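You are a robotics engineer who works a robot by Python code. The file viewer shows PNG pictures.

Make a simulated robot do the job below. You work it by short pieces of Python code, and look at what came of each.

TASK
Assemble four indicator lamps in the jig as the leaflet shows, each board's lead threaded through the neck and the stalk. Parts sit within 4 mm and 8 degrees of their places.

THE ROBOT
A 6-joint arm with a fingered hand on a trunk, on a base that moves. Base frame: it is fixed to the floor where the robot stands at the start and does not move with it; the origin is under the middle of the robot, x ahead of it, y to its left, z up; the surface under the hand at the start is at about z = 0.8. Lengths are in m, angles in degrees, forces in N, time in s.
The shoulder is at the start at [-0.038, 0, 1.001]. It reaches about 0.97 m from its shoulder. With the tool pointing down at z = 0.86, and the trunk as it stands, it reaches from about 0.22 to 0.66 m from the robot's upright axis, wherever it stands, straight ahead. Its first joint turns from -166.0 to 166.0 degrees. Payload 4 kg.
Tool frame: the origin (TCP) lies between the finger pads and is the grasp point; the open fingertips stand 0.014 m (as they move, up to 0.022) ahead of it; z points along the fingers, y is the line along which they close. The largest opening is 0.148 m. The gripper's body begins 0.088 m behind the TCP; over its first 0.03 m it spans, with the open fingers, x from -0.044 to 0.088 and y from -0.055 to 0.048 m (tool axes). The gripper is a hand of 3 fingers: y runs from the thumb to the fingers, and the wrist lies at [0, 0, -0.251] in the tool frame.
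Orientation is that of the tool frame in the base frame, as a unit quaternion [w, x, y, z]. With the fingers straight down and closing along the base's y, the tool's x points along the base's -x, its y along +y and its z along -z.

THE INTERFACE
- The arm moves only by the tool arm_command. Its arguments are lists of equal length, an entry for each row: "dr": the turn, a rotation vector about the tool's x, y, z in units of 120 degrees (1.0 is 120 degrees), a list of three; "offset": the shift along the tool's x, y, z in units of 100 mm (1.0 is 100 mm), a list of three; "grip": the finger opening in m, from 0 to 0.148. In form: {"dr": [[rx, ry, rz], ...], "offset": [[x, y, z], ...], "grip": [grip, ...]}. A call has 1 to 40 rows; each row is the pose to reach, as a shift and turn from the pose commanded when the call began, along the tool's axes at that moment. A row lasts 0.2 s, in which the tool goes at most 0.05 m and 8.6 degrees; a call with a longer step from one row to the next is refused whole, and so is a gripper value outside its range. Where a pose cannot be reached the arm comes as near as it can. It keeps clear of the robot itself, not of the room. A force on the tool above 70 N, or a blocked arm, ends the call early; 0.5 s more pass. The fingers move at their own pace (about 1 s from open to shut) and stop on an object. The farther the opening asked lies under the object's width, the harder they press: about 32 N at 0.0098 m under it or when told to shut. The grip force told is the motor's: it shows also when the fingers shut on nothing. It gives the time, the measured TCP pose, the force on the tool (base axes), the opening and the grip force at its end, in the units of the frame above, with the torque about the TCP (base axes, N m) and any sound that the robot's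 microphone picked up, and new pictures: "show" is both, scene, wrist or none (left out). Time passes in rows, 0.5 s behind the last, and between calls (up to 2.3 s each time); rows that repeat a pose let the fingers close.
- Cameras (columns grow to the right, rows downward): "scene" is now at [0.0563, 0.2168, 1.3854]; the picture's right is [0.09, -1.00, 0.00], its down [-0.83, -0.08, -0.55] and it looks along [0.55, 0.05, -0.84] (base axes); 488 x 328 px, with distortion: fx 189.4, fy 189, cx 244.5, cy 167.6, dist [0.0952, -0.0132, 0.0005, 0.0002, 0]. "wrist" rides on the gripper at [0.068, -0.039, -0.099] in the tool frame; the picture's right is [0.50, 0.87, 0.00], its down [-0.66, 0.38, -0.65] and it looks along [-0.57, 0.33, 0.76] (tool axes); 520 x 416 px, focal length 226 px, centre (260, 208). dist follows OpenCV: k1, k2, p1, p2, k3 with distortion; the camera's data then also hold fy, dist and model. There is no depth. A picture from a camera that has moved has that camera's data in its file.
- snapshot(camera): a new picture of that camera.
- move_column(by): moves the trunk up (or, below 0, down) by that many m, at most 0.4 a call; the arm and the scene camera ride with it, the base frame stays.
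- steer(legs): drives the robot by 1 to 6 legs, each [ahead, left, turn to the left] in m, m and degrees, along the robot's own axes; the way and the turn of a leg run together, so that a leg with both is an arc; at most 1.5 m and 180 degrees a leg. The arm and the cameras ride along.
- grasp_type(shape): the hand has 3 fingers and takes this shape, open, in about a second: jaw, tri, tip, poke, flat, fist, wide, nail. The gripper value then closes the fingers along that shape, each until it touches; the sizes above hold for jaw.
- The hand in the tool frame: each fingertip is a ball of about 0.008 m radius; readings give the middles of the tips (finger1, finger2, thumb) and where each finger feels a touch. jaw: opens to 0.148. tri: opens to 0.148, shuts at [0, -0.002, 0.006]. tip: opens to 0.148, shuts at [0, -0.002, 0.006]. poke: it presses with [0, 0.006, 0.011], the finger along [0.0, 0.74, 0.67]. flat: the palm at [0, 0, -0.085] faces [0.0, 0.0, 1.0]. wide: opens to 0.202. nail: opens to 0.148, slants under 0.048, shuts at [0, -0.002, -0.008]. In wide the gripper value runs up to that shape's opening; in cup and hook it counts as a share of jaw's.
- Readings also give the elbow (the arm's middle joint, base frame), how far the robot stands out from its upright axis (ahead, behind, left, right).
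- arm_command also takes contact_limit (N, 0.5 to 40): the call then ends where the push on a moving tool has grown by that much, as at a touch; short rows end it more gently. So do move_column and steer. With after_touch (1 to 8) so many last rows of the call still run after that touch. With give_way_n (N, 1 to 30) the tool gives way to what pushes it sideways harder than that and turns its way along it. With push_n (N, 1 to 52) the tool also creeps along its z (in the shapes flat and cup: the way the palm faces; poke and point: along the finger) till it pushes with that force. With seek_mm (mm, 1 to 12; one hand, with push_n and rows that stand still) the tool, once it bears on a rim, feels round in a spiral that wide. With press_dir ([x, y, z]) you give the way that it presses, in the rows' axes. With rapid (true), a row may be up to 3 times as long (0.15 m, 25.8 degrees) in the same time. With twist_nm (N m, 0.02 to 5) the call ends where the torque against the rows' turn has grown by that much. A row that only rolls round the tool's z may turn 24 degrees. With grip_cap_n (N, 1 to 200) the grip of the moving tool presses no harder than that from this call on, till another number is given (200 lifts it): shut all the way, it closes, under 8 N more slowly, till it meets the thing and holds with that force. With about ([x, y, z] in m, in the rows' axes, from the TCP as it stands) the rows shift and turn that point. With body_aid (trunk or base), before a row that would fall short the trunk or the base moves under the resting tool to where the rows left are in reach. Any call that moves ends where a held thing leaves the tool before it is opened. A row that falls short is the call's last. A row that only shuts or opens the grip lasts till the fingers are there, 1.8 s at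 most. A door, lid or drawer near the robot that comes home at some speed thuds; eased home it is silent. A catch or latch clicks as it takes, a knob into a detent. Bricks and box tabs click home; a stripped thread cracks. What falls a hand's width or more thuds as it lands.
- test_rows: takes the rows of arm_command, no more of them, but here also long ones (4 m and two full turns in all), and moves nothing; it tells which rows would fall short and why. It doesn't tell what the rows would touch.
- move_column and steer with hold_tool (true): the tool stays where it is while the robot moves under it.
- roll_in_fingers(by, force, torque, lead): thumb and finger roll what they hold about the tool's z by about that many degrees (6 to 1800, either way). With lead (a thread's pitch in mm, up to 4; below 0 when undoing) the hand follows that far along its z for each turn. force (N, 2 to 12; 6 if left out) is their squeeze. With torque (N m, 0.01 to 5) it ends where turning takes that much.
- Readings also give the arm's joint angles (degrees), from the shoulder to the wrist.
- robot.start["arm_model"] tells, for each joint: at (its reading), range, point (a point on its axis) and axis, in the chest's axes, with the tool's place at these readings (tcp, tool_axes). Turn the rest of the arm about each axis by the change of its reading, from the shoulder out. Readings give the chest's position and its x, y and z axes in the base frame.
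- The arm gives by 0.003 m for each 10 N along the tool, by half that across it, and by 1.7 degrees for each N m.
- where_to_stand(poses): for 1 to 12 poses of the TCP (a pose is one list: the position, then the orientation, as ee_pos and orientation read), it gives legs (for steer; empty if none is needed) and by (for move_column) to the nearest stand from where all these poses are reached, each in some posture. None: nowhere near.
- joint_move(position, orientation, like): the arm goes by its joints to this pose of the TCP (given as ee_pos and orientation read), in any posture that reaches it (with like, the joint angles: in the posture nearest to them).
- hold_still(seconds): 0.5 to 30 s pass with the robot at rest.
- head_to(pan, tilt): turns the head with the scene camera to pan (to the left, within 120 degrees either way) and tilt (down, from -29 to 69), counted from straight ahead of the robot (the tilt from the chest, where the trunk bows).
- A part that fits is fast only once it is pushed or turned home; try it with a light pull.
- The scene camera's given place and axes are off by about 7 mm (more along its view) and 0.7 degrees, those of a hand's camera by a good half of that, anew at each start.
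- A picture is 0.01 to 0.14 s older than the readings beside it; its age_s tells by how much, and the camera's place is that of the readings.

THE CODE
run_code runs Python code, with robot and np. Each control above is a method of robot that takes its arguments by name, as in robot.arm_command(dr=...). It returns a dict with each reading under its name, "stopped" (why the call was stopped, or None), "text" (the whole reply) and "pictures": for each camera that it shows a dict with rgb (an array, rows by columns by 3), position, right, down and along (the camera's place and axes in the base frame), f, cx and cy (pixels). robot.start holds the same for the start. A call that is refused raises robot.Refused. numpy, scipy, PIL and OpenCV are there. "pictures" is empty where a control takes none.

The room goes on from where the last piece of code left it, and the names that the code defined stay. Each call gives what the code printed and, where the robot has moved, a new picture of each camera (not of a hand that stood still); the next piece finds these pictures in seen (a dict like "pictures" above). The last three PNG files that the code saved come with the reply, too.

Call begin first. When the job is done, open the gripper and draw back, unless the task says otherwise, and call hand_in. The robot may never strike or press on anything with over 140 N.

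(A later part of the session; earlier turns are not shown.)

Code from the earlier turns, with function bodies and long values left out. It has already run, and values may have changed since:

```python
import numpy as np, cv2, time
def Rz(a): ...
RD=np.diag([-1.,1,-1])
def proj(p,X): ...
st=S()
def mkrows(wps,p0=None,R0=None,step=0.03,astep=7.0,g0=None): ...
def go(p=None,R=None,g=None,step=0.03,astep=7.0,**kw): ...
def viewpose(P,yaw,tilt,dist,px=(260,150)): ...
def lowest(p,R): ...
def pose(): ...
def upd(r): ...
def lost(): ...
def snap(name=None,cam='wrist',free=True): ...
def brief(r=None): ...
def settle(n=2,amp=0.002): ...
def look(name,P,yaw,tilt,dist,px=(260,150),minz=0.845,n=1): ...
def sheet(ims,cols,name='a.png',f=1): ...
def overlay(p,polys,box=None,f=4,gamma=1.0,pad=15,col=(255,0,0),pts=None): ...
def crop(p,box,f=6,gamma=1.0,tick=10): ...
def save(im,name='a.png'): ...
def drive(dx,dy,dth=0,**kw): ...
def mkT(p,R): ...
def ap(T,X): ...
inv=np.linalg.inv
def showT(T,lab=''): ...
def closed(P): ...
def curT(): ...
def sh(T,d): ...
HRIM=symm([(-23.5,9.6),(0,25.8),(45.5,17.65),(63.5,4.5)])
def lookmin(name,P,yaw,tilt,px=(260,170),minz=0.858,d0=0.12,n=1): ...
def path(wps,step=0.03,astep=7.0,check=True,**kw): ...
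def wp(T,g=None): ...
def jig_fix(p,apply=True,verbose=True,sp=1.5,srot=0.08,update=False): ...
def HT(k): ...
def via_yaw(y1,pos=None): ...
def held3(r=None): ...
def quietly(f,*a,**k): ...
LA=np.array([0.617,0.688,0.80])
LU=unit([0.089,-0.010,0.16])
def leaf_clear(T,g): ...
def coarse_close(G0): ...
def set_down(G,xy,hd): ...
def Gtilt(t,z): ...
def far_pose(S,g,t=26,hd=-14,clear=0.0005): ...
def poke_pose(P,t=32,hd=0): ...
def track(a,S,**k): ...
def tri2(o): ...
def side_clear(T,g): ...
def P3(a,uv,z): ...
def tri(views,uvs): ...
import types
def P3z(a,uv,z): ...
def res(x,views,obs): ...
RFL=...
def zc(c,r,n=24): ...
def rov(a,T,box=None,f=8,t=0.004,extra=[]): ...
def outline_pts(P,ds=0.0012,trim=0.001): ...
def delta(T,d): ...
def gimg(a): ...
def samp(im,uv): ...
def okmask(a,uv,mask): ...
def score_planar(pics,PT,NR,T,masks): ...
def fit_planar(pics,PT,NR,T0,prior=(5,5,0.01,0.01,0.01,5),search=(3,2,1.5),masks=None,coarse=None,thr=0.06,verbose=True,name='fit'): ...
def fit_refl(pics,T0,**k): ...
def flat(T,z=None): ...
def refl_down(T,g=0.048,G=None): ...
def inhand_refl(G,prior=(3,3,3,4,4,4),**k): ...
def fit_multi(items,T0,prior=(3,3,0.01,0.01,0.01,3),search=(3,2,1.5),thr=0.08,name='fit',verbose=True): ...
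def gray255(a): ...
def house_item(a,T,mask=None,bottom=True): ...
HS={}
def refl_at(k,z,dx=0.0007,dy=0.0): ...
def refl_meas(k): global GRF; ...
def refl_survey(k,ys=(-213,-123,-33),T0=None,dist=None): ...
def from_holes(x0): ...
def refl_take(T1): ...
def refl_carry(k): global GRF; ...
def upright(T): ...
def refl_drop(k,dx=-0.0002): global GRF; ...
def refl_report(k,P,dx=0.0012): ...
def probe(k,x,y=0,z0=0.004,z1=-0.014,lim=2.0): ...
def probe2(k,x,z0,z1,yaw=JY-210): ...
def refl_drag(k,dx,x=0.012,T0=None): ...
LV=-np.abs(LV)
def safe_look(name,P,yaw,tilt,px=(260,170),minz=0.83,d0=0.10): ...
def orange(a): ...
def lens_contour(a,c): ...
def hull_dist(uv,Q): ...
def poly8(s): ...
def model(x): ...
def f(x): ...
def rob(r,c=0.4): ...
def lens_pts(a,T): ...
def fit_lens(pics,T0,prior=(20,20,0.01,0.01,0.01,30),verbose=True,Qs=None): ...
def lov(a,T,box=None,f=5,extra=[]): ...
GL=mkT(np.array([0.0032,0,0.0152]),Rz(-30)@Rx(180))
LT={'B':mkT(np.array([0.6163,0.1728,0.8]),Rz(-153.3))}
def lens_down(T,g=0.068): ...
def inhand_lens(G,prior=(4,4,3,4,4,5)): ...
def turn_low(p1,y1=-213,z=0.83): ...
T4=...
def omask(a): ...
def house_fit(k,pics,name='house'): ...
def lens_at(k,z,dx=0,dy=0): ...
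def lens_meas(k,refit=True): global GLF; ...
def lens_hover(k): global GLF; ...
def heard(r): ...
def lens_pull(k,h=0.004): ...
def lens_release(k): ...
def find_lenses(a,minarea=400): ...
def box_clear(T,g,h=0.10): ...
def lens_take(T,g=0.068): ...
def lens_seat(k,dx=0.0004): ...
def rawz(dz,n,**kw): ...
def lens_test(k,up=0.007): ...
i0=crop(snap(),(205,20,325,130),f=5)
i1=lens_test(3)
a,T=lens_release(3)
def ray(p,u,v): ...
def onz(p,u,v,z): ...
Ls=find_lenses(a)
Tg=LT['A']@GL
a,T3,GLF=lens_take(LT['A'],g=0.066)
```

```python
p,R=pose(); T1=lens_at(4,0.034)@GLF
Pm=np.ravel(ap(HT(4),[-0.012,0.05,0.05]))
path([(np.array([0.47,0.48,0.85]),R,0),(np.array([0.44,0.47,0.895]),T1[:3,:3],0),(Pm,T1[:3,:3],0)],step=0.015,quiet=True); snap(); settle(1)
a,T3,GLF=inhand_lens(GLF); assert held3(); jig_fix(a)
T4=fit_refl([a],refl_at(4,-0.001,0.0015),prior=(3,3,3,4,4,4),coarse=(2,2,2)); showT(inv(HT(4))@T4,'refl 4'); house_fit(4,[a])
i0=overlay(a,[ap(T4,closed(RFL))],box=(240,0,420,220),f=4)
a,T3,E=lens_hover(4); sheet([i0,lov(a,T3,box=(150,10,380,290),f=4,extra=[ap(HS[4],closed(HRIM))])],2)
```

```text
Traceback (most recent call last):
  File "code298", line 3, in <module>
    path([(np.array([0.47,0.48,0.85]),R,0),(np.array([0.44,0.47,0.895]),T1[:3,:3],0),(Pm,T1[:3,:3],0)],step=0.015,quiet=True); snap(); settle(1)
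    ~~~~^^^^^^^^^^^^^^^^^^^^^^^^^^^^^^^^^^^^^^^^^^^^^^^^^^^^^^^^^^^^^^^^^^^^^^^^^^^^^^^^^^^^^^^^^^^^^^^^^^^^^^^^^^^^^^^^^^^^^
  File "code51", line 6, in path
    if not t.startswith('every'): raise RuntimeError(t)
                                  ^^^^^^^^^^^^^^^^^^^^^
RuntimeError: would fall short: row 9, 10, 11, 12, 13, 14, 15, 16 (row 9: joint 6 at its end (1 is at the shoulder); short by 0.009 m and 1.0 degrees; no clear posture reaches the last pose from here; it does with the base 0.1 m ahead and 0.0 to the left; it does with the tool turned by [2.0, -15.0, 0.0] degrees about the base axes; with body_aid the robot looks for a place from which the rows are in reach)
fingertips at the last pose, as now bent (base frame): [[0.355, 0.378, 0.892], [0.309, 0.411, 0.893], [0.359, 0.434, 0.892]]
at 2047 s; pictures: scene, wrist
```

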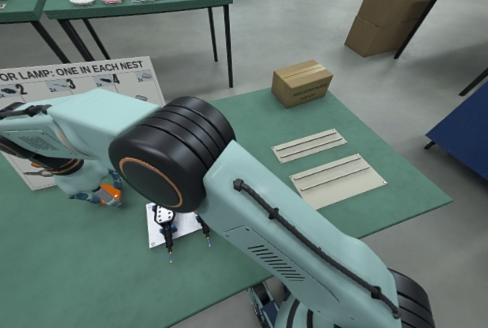

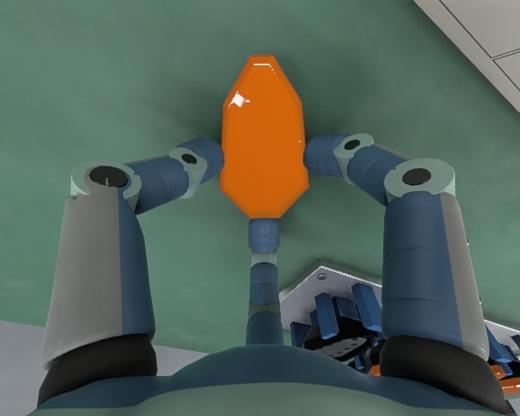

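```python
r=robot.hold_still(seconds=0.5); print('\n'.join(l for l in r['text'].split('\n') if l.startswith(('joint','robot','stands','elbow','chest p','trunk'))))
print([(j['at'],j['range']) for j in robot.start['arm_model']['joints']] if 'joints' in robot.start['arm_model'] else robot.start['arm_model'])
p,R=pose(); T1=lens_at(4,0.034)@GLF
for w in ([(np.array([0.47,0.47,0.85]),R,0),(np.array([0.43,0.42,0.897]),R,0),(T1[:3,3]+[0.01,0,0],R,0),wp(T1,0),wp(lens_at(4,0)@GLF,0)],):
    print(robot.test_rows(**mkrows(w,step=0.015))['text'][:400])
```

```text
joint angles: [-42.6, 41.0, 0.0, 60.9, -8.9, 69.1, 141.7]
elbow: [0.2572, 0.2553, 1.1618]
trunk travel left (down, up): [-0.104, 0.213]
robot x, y, heading: [0.035, 0.0646, 0.4]
stands out: [0.559, 0.318, 0.493, 0.26]
chest position: [-0.024, 0.0659, 0.9589]
{'at': [-21.31, 0.71, 0.0, 88.45, -4.16, 80.31, -68.35], 'range': [[-164.0, 164.0], [-84.0, 118.0], [0.0, 0.0], [2.0, 147.0], [-164.0, 164.0], [-115.0, 115.0], [-172.0, 172.0]], 'point': [[0.03, 0.0, -0.1675], [0.03, 0.0, 0.0], [0.0313, 0.0005, 0.1123], [0.0697, 0.0155, 0.3739], [0.1722, 0.0555, 0.4135], [0.3911, 0.1409, 0.417], [0.4049, 0.1409, 0.3483]], 'axis': [[0.0, 0.0, -1.0], [-0.3635, 0.9316, 0.0], [0.0, 0.0, 0.0], [-0.3635, 0.9316, 0.0], [0.9315, 0.3634, 0.0147], [-0.3615, 0.9295, -0.0726], [0.1963, -0.0002, -0.9806]], 'slides': [False, False, False, False, False, False, False], 'tcp': [0.4403, 0.1408, 0.1712], 'tool_axes': [[-0.9806, 0.0002, -0.1963], [0.0002, 1.0, -0.0002], [0.1963, -0.0002, -0.9806]]}
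every row is in reach
fingertips at the last pose, as now bent (base frame): [[0.366, 0.328, 0.858], [0.321, 0.36, 0.859], [0.37, 0.384, 0.858]]
at 2048 s; pictures: scene, wrist
```

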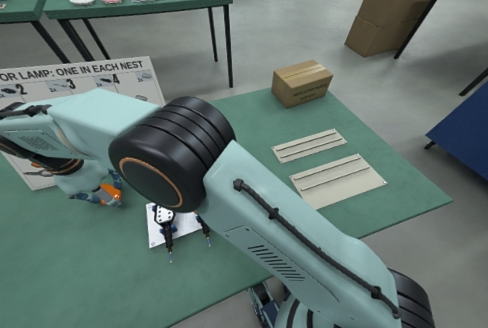

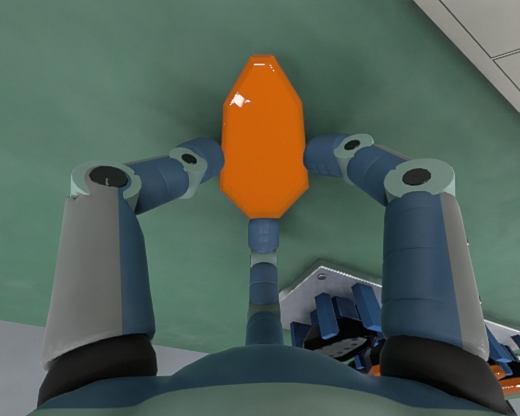

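```python
p,R=pose(); go(np.array([0.47,0.48,0.845]),R,0,step=0.012,quiet=True)
drive(-0.035,0.10)
a,T3,GLF=inhand_lens(GLF); assert held3()
p,R=pose(); T1=lens_at(4,0.034)@GLF
Pm=np.ravel(ap(HT(4),[-0.012,0.05,0.05]))
path([(np.array([0.42,0.50,0.89]),R,0),(Pm,T1[:3,:3],0)],step=0.015,quiet=True); snap(); settle(1)
a,T3,GLF=inhand_lens(GLF); assert held3(); jig_fix(a)
T4=fit_refl([a],refl_at(4,-0.001,0.0015),prior=(3,3,3,4,4,4),coarse=(2,2,2)); showT(inv(HT(4))@T4,'refl 4'); house_fit(4,[a])
i0=overlay(a,[ap(T4,closed(RFL))],box=(240,0,420,220),f=4)
a,T3,E=lens_hover(4); sheet([i0,lov(a,T3,box=(150,10,380,290),f=4,extra=[ap(HS[4],closed(HRIM))])],2)
```

```text
t 2050.3 est [0.4338 0.5789 0.8445] ee [0.4338, 0.5786, 0.8441] F [-0.5, 0.1, -0.2] w 0.0501 gf 8.3 stop: None
   > touch: [[0.0253, 0.0116, 0.0072], [-0.0226, 0.0129, 0.006], [0.0016, -0.0269, 0.0068]]
   base [-0.001, 0.1659, 0.2]
lens [-0.35  0.28 -0.45 -0.29 -1.13 -1.03] n [291] med 0.09 p90 0.31 sd [0.04 0.04 0.08 0.28 0.3  0.06]
   tool in lens pos [ 3.3  0.1 15.9] ypr [ -30.48    1.06 -179.85]
lens [ 0.34  0.05 -0.29  0.45  0.32  0.23] n [294] med 0.1 p90 0.32 sd [0.04 0.04 0.09 0.29 0.33 0.06]
   tool in lens pos [ 2.9  0.2 16.2] ypr [-30.71   0.55 179.93]
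jig_fix [-1.13 -0.58  0.46  0.   -0.02  0.1 ] n 62 med 0.15 sd [0.39 0.41 0.72]
refl [ 0.72  1.08  1.02 -0.35 -0.58 -0.01] n [209] med 0.26 sd [0.06 0.1  0.26 0.43 0.54 0.21]
refl 4 pos [1.9 0.8 0. ] ypr [-0.66 -0.58 -0.35]
house4 [-0.09 -0.61  0.46 -0.   -0.   -0.45] n [58] med 0.15 sd [0.32 0.42 0.86 0.01 0.01 0.24]
lens [-0.19 -0.06 -0.28 -0.09  0.85  0.19] n [232] med 0.11 p90 0.36 sd [0.05 0.04 0.08 0.29 0.39 0.06]
   tool in lens pos [ 2.8  0.2 16.5] ypr [ -30.89   -0.13 -179.55]
jig_fix [ 0.08 -0.48  1.16  0.   -0.   -0.  ] n 257 med 0.22 sd [0.06 0.09 0.22]
lens in housing pos [-0.7  0.2  8.4] ypr [ 0.16  0.13 -0.22]
lens in housing pos [0.4 0.  3.7] ypr [-0.19 -0.42  0.11]
at 2060 s; pictures: scene, wrist, a.png
```

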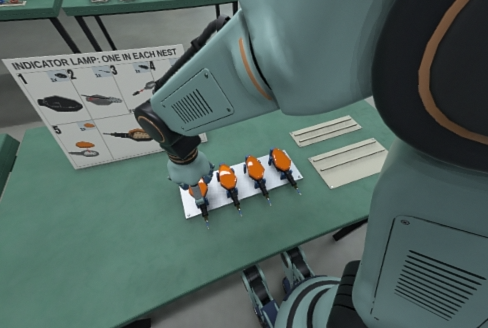

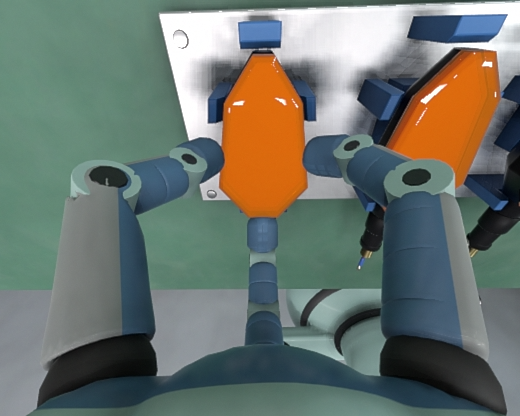

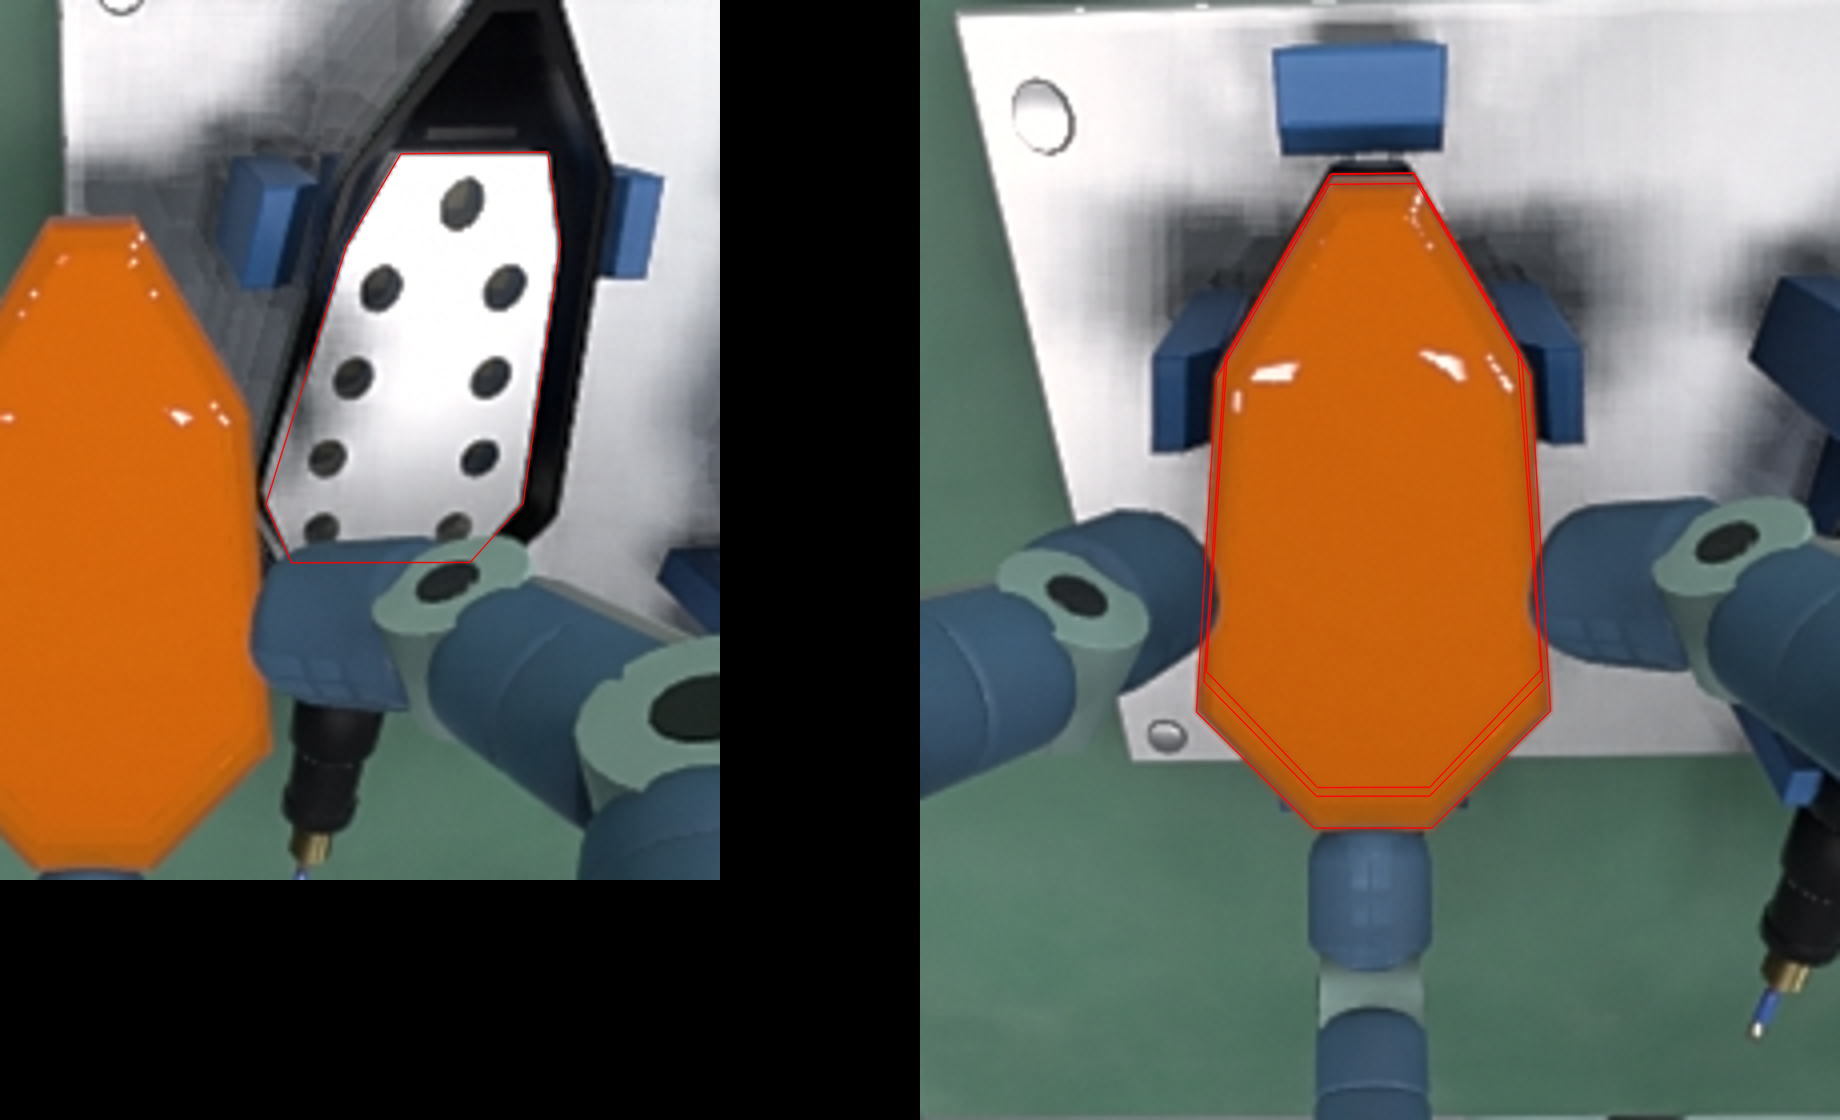

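```python
HS[4]=HS[4]@mkT(np.array([0.0006,0,0]),np.eye(3))
a,T3,sn=lens_seat(4); print(sn); save(lov(a,T3,box=(150,10,380,290),f=4,extra=[ap(HS[4],closed(HRIM))]))
```

```text
t 2061.6 est [0.353  0.357  0.8635] ee [0.353, 0.357, 0.8636] F [1.3, 0.4, 2.0] w 0.0498 gf 8.0 stop: stopped in row 7: the force on the tool changed by as much as was asked; the commanded pose now lies on the row's line, as far along as the tool got
   > touch: [[0.0241, 0.0111, 0.0069], [-0.0222, 0.0125, 0.0075], [0.0022, -0.0266, 0.0073]]
   > heard: snap
   > stopped in row 7: the force on the tool changed by as much as was asked; the commanded pose now lies on the row's line, as far along as the tool got
['heard: snap']
lens in housing pos [-0.3 -0.1  1.7] ypr [-0.01 -0.88 -0.16]
t 2063.3 est [0.3532 0.3574 0.8635] ee [0.3532, 0.3574, 0.8634] F [-0.2, 0.2, 10.5] w 0.05 gf 7.4 stop: None
   > mean force: [-0.64, -0.06, 8.2]
   > touch: [[0.0252, 0.0119, 0.0062], [-0.0229, 0.0133, 0.0064], [0.0022, -0.0269, 0.0066]]
lens in housing pos [-0.5  0.   1.5] ypr [-0.03 -1.34 -0.3 ]
True
at 2063 s; pictures: scene, wrist, a.png
```

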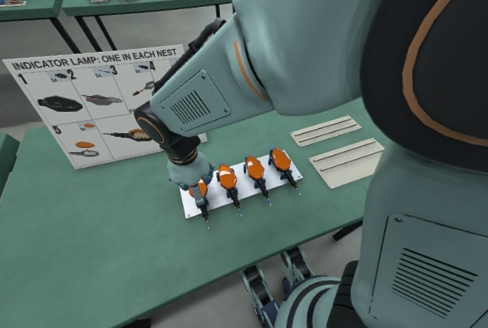

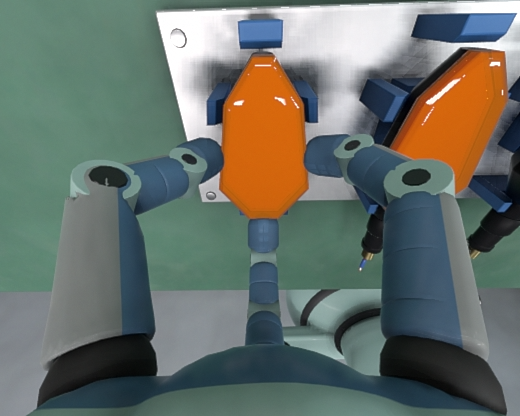

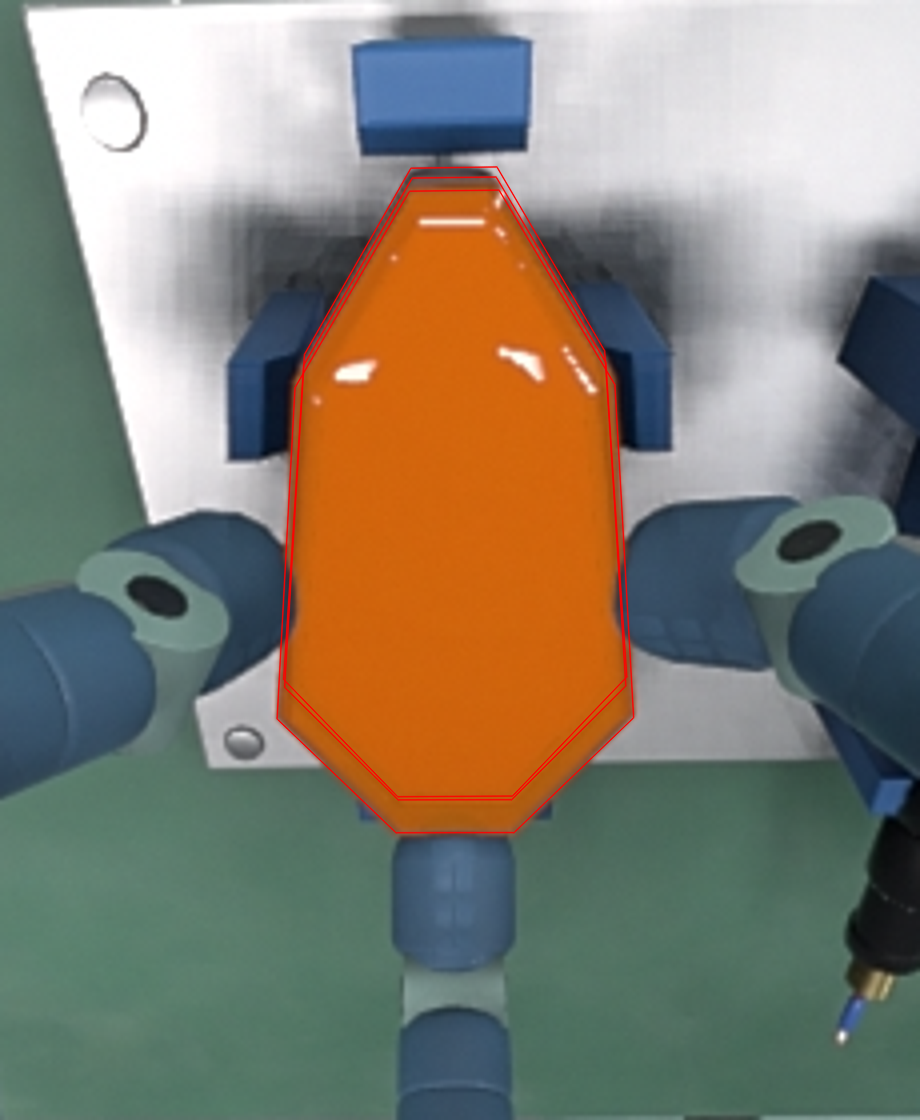

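```python
i1=lens_test(4); a,T=lens_release(4)
go(np.r_[pose()[0][:2],0.915],None,0.148,quiet=True)
FIN={}; ims=[]
for k in (4,3,2,1):
    C=np.ravel(ap(HT(k),[-0.018,0,-0.004])); via_yaw(-123)
    b=quietly(lookmin,'side',C,-123,-5,(260,160),minz=0.882,n=0); jig_fix(b,verbose=False); FIN[k]=b
    T=fit_lens([b],lens_at(k,0),prior=(4,4,1,3,3,4),verbose=False); showT(inv(HT(k))@T,'lamp %d: lens in nominal housing frame'%k)
    c=proj(b,C[None])[0]; ims.append(crop(b,(int(c[0]-140),int(c[1]-48),int(c[0]+130),int(c[1]+48)),f=5,gamma=0.7))
save(np.vstack(ims))
```

```text
lifted by 2.7 mm; mean F [0.07, 0.05, -0.65] [-0.1, -0.2, -1.1] []
lens in housing pos [ 0.  -0.3  3.1] ypr [-0.01 -1.39 -0.4 ]
t 2070.5 est [0.3539 0.3571 0.865 ] ee [0.3539, 0.3571, 0.865] F [-0.1, 0.6, 2.6] w 0.0496 gf 7.9 stop: None
   > mean force: [-0.35, 0.59, 1.85]
   > touch: [[0.0249, 0.0113, 0.0071], [-0.0229, 0.0125, 0.006], [0.0023, -0.0268, 0.0066]]
lens in housing pos [-0.1 -0.1  1.9] ypr [-0.15 -1.47 -0.28]
lens [-0.41 -0.1   1.74 -0.17  0.34 -0.37] n [253] med 0.09 p90 0.29 sd [0.06 0.06 0.12 0.42 0.56 0.08]
lens in nominal housing pos [-0.1 -0.4  1.7] ypr [-1.02  0.34 -0.17]
side dist 0.18
lamp 4: lens in nominal housing frame pos [-0.3 -0.5 -0.3] ypr [-1.35  0.33  0.79]
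side dist 0.18
lamp 3: lens in nominal housing frame pos [-1.  -0.1 -0.4] ypr [0.02 0.47 0.65]
side dist 0.18
lamp 2: lens in nominal housing frame pos [-0.8  0.  -0.3] ypr [-1.52  0.3   0.62]
side dist 0.18
lamp 1: lens in nominal housing frame pos [-1.1 -0.4 -0.5] ypr [-0.59  0.3   0.36]
at 2081 s; pictures: scene, wrist, a.png
```

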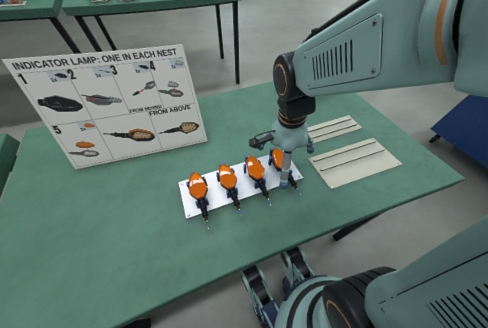

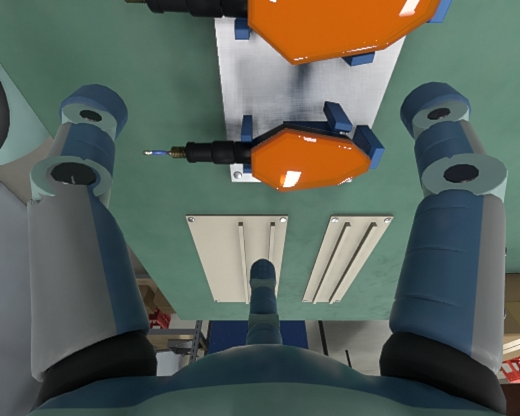

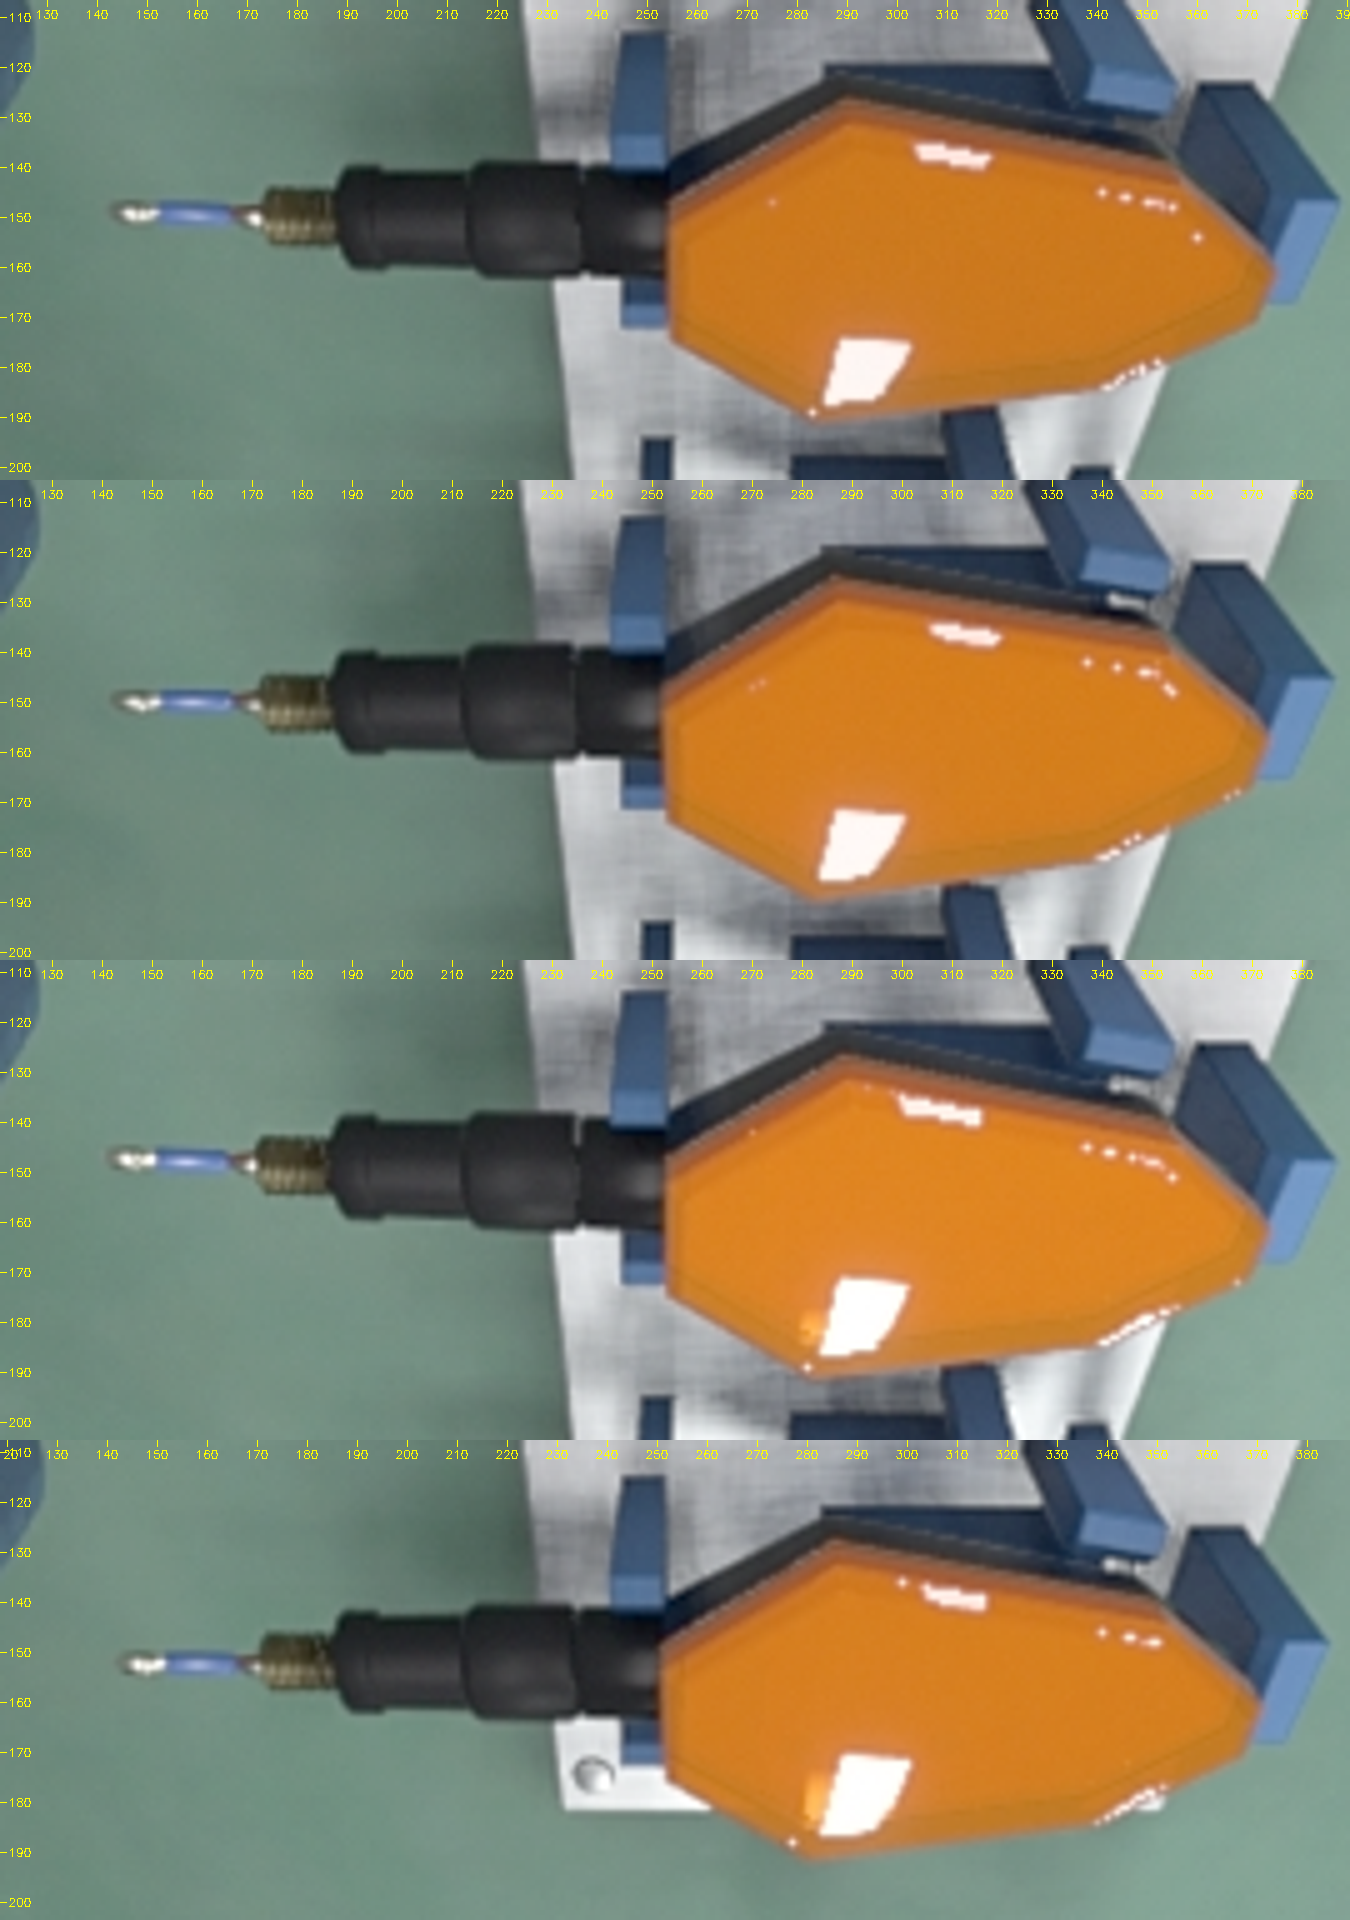

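```python
go(np.r_[pose()[0][:2],0.93],None,0.148,quiet=True); via_yaw(-40)
T=mkT(np.array([0.44,0.37,0.945]),Rz(-38)@RD); 
Pl=LA+0.33*LV+0.07*LU
vp=viewpose(Pl,-38,-12,0.24,(260,140)); print(vp[0],leaf_clear(mkT(*vp),0.148),lowest(*vp))
if leaf_clear(mkT(*vp),0.148)[0]>35 and lowest(*vp)>0.885:
    go(np.array([0.38,0.25,0.94]),Rz(-60)@RD,0.148,quiet=True)
    L1=look('leaf',Pl,-38,-12,0.24,px=(260,140),minz=0.885,n=1)
    save(np.ascontiguousarray(crop(L1,(100,20,420,240),f=6,tick=1000)[::-1,::-1]))
```

```text
[0.5659 0.3635 0.9753] (np.float64(20.4), array([-71.,  41.,   6.,   9.])) 0.951905725131479
at 2082 s; pictures: scene, wrist
```

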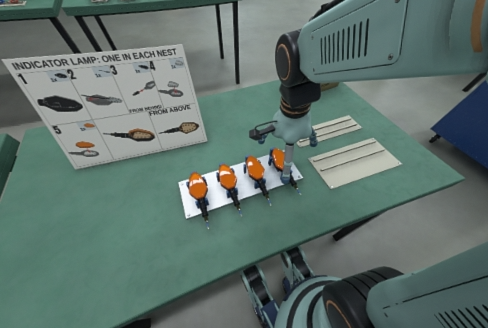

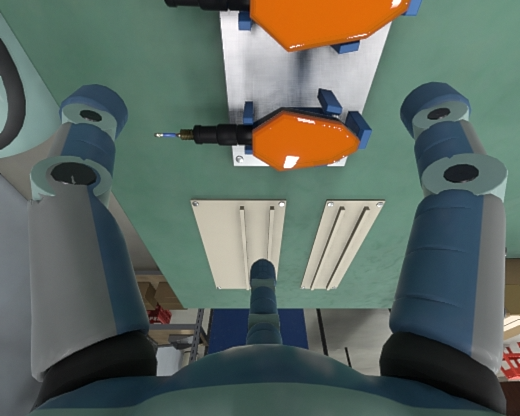

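```python
vp=viewpose(Pl,-38,-30,0.25,(260,150)); c=leaf_clear(mkT(*vp),0.148); print(vp[0],c,lowest(*vp))
if c[0]>35 and lowest(*vp)>0.875:
    go(np.array([0.38,0.25,0.95]),Rz(-60)@RD,0.148,quiet=True)
    L1=look('leaf',Pl,-38,-30,0.25,px=(260,150),minz=0.875,n=1)
    save(np.ascontiguousarray(crop(L1,(110,50,410,270),f=6)[::-1,::-1]))
```

```text
[0.5194 0.3701 0.9532] (np.float64(69.2), array([-71.,  41.,   6.,   9.])) 0.918510672797435
at 2087 s; pictures: scene, wrist, a.png
```

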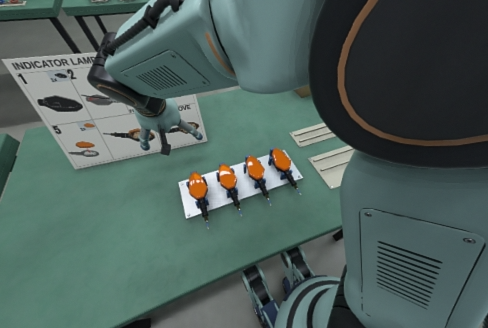

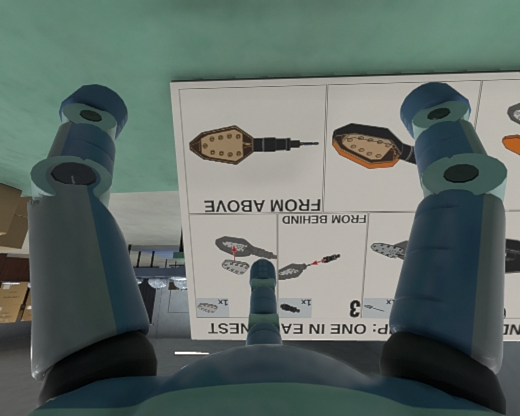

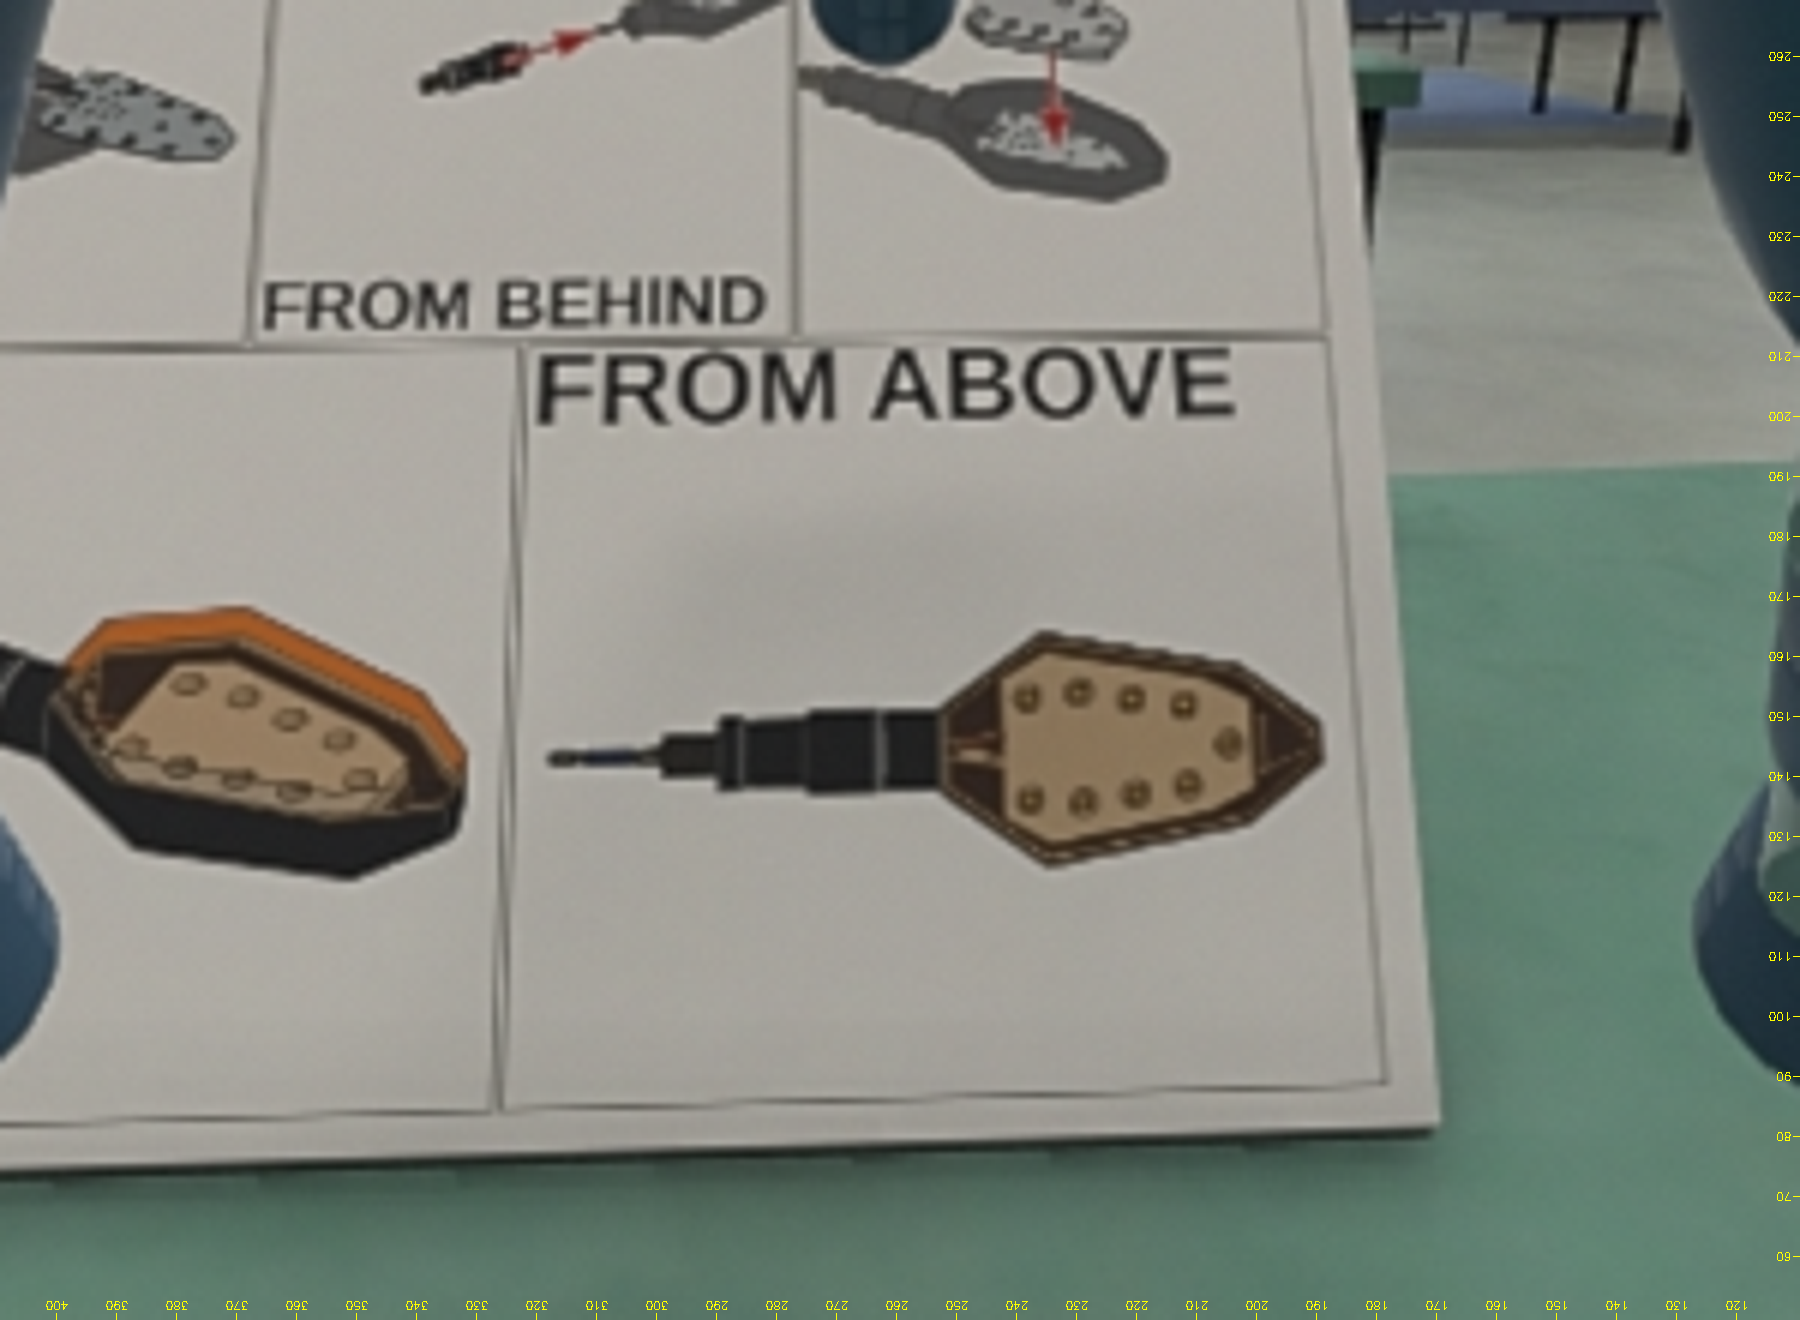

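```python
def onplane(p,u,v):
    n=np.cross(LU,LV); d=ray(p,u,v); C_=np.array(p['position']); return C_+d*((LA-C_)@n)/(d@n)
pts=[onplane(L1,410-x/6,270-y/6) for x,y in ((547,759),(661,756),(940,750),(1325,742))]
s=[np.linalg.norm(q-pts[0]) for q in pts]; sc=87/(s[3]-s[2]); print('leaflet: lead out of stalk',round(s[1]*sc,1),'mm; tip to housing front',round(s[2]*sc,1))
for k,(ut,ub,v) in {4:(142.6,173.2,149),3:(142.0,172.0,150),2:(141.3,171.0,147.5),1:(142.0,170.6,152)}.items():
    q=[np.ravel(ap(inv(HT(k)),P3z(FIN[k],(u,v),0.8378))) for u in (ut,ub)]; print(k,'lead out',round((q[1][0]-q[0][0])*1e3,1),'tip x',round(q[0][0]*1e3,1))
p,R=pose(); go(np.array([0.40,0.30,1.0]),Rz(-40)@RD,0.148,quiet=True); go(np.array([0.33,-0.02,1.05]),Rz(-20)@RD,0.148,quiet=True)
r=robot.hold_still(seconds=3); print(r['contact_force'],r['width'])
sc=robot.snapshot(camera='scene')['pictures']['scene']; save(cv2.resize(sc['rgb'],None,fx=3,fy=3,interpolation=cv2.INTER_CUBIC))
```

```text
leaflet: lead out of stalk 25.3 mm; tip to housing front 87.7
4 lead out 23.7 tip x -110.4
3 lead out 23.4 tip x -110.7
2 lead out 22.8 tip x -110.0
1 lead out 22.5 tip x -110.5
[-0.4, -0.6, 0.5] 0.1478
at 2094 s; pictures: scene, wrist, a.png
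```

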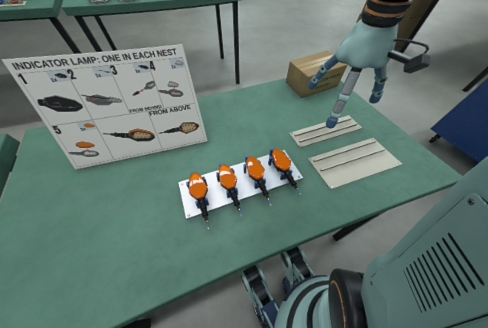

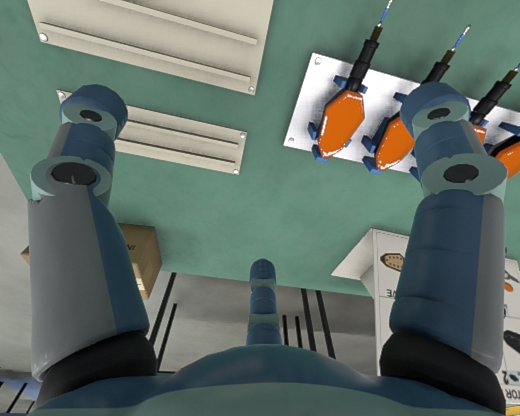

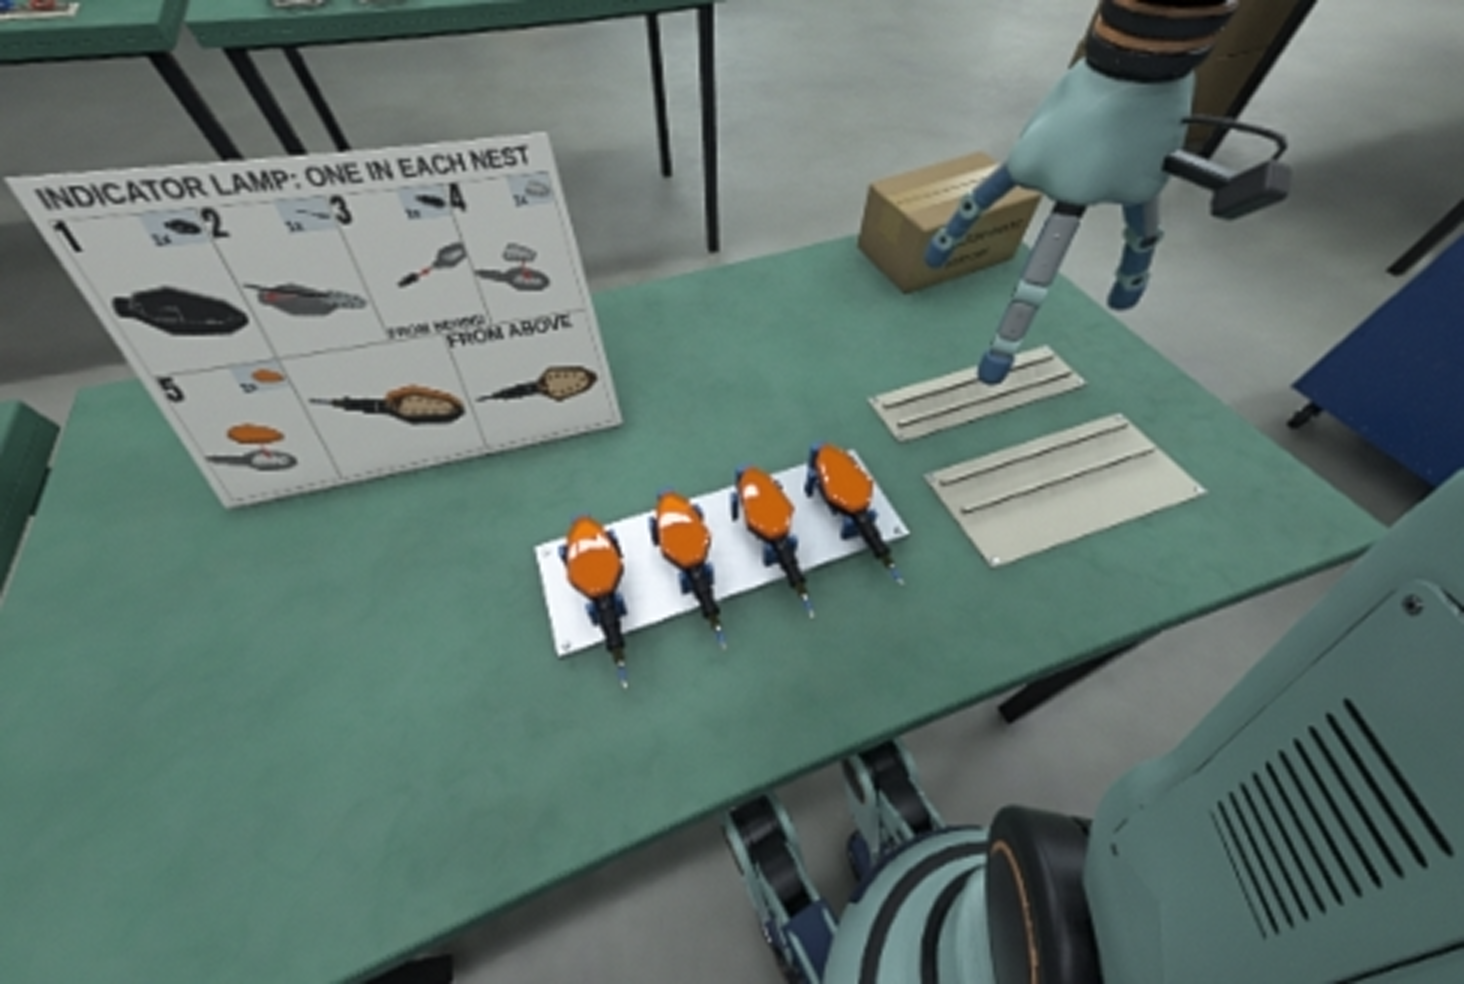

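Request:
hand_in()

```text
Handed in.
```

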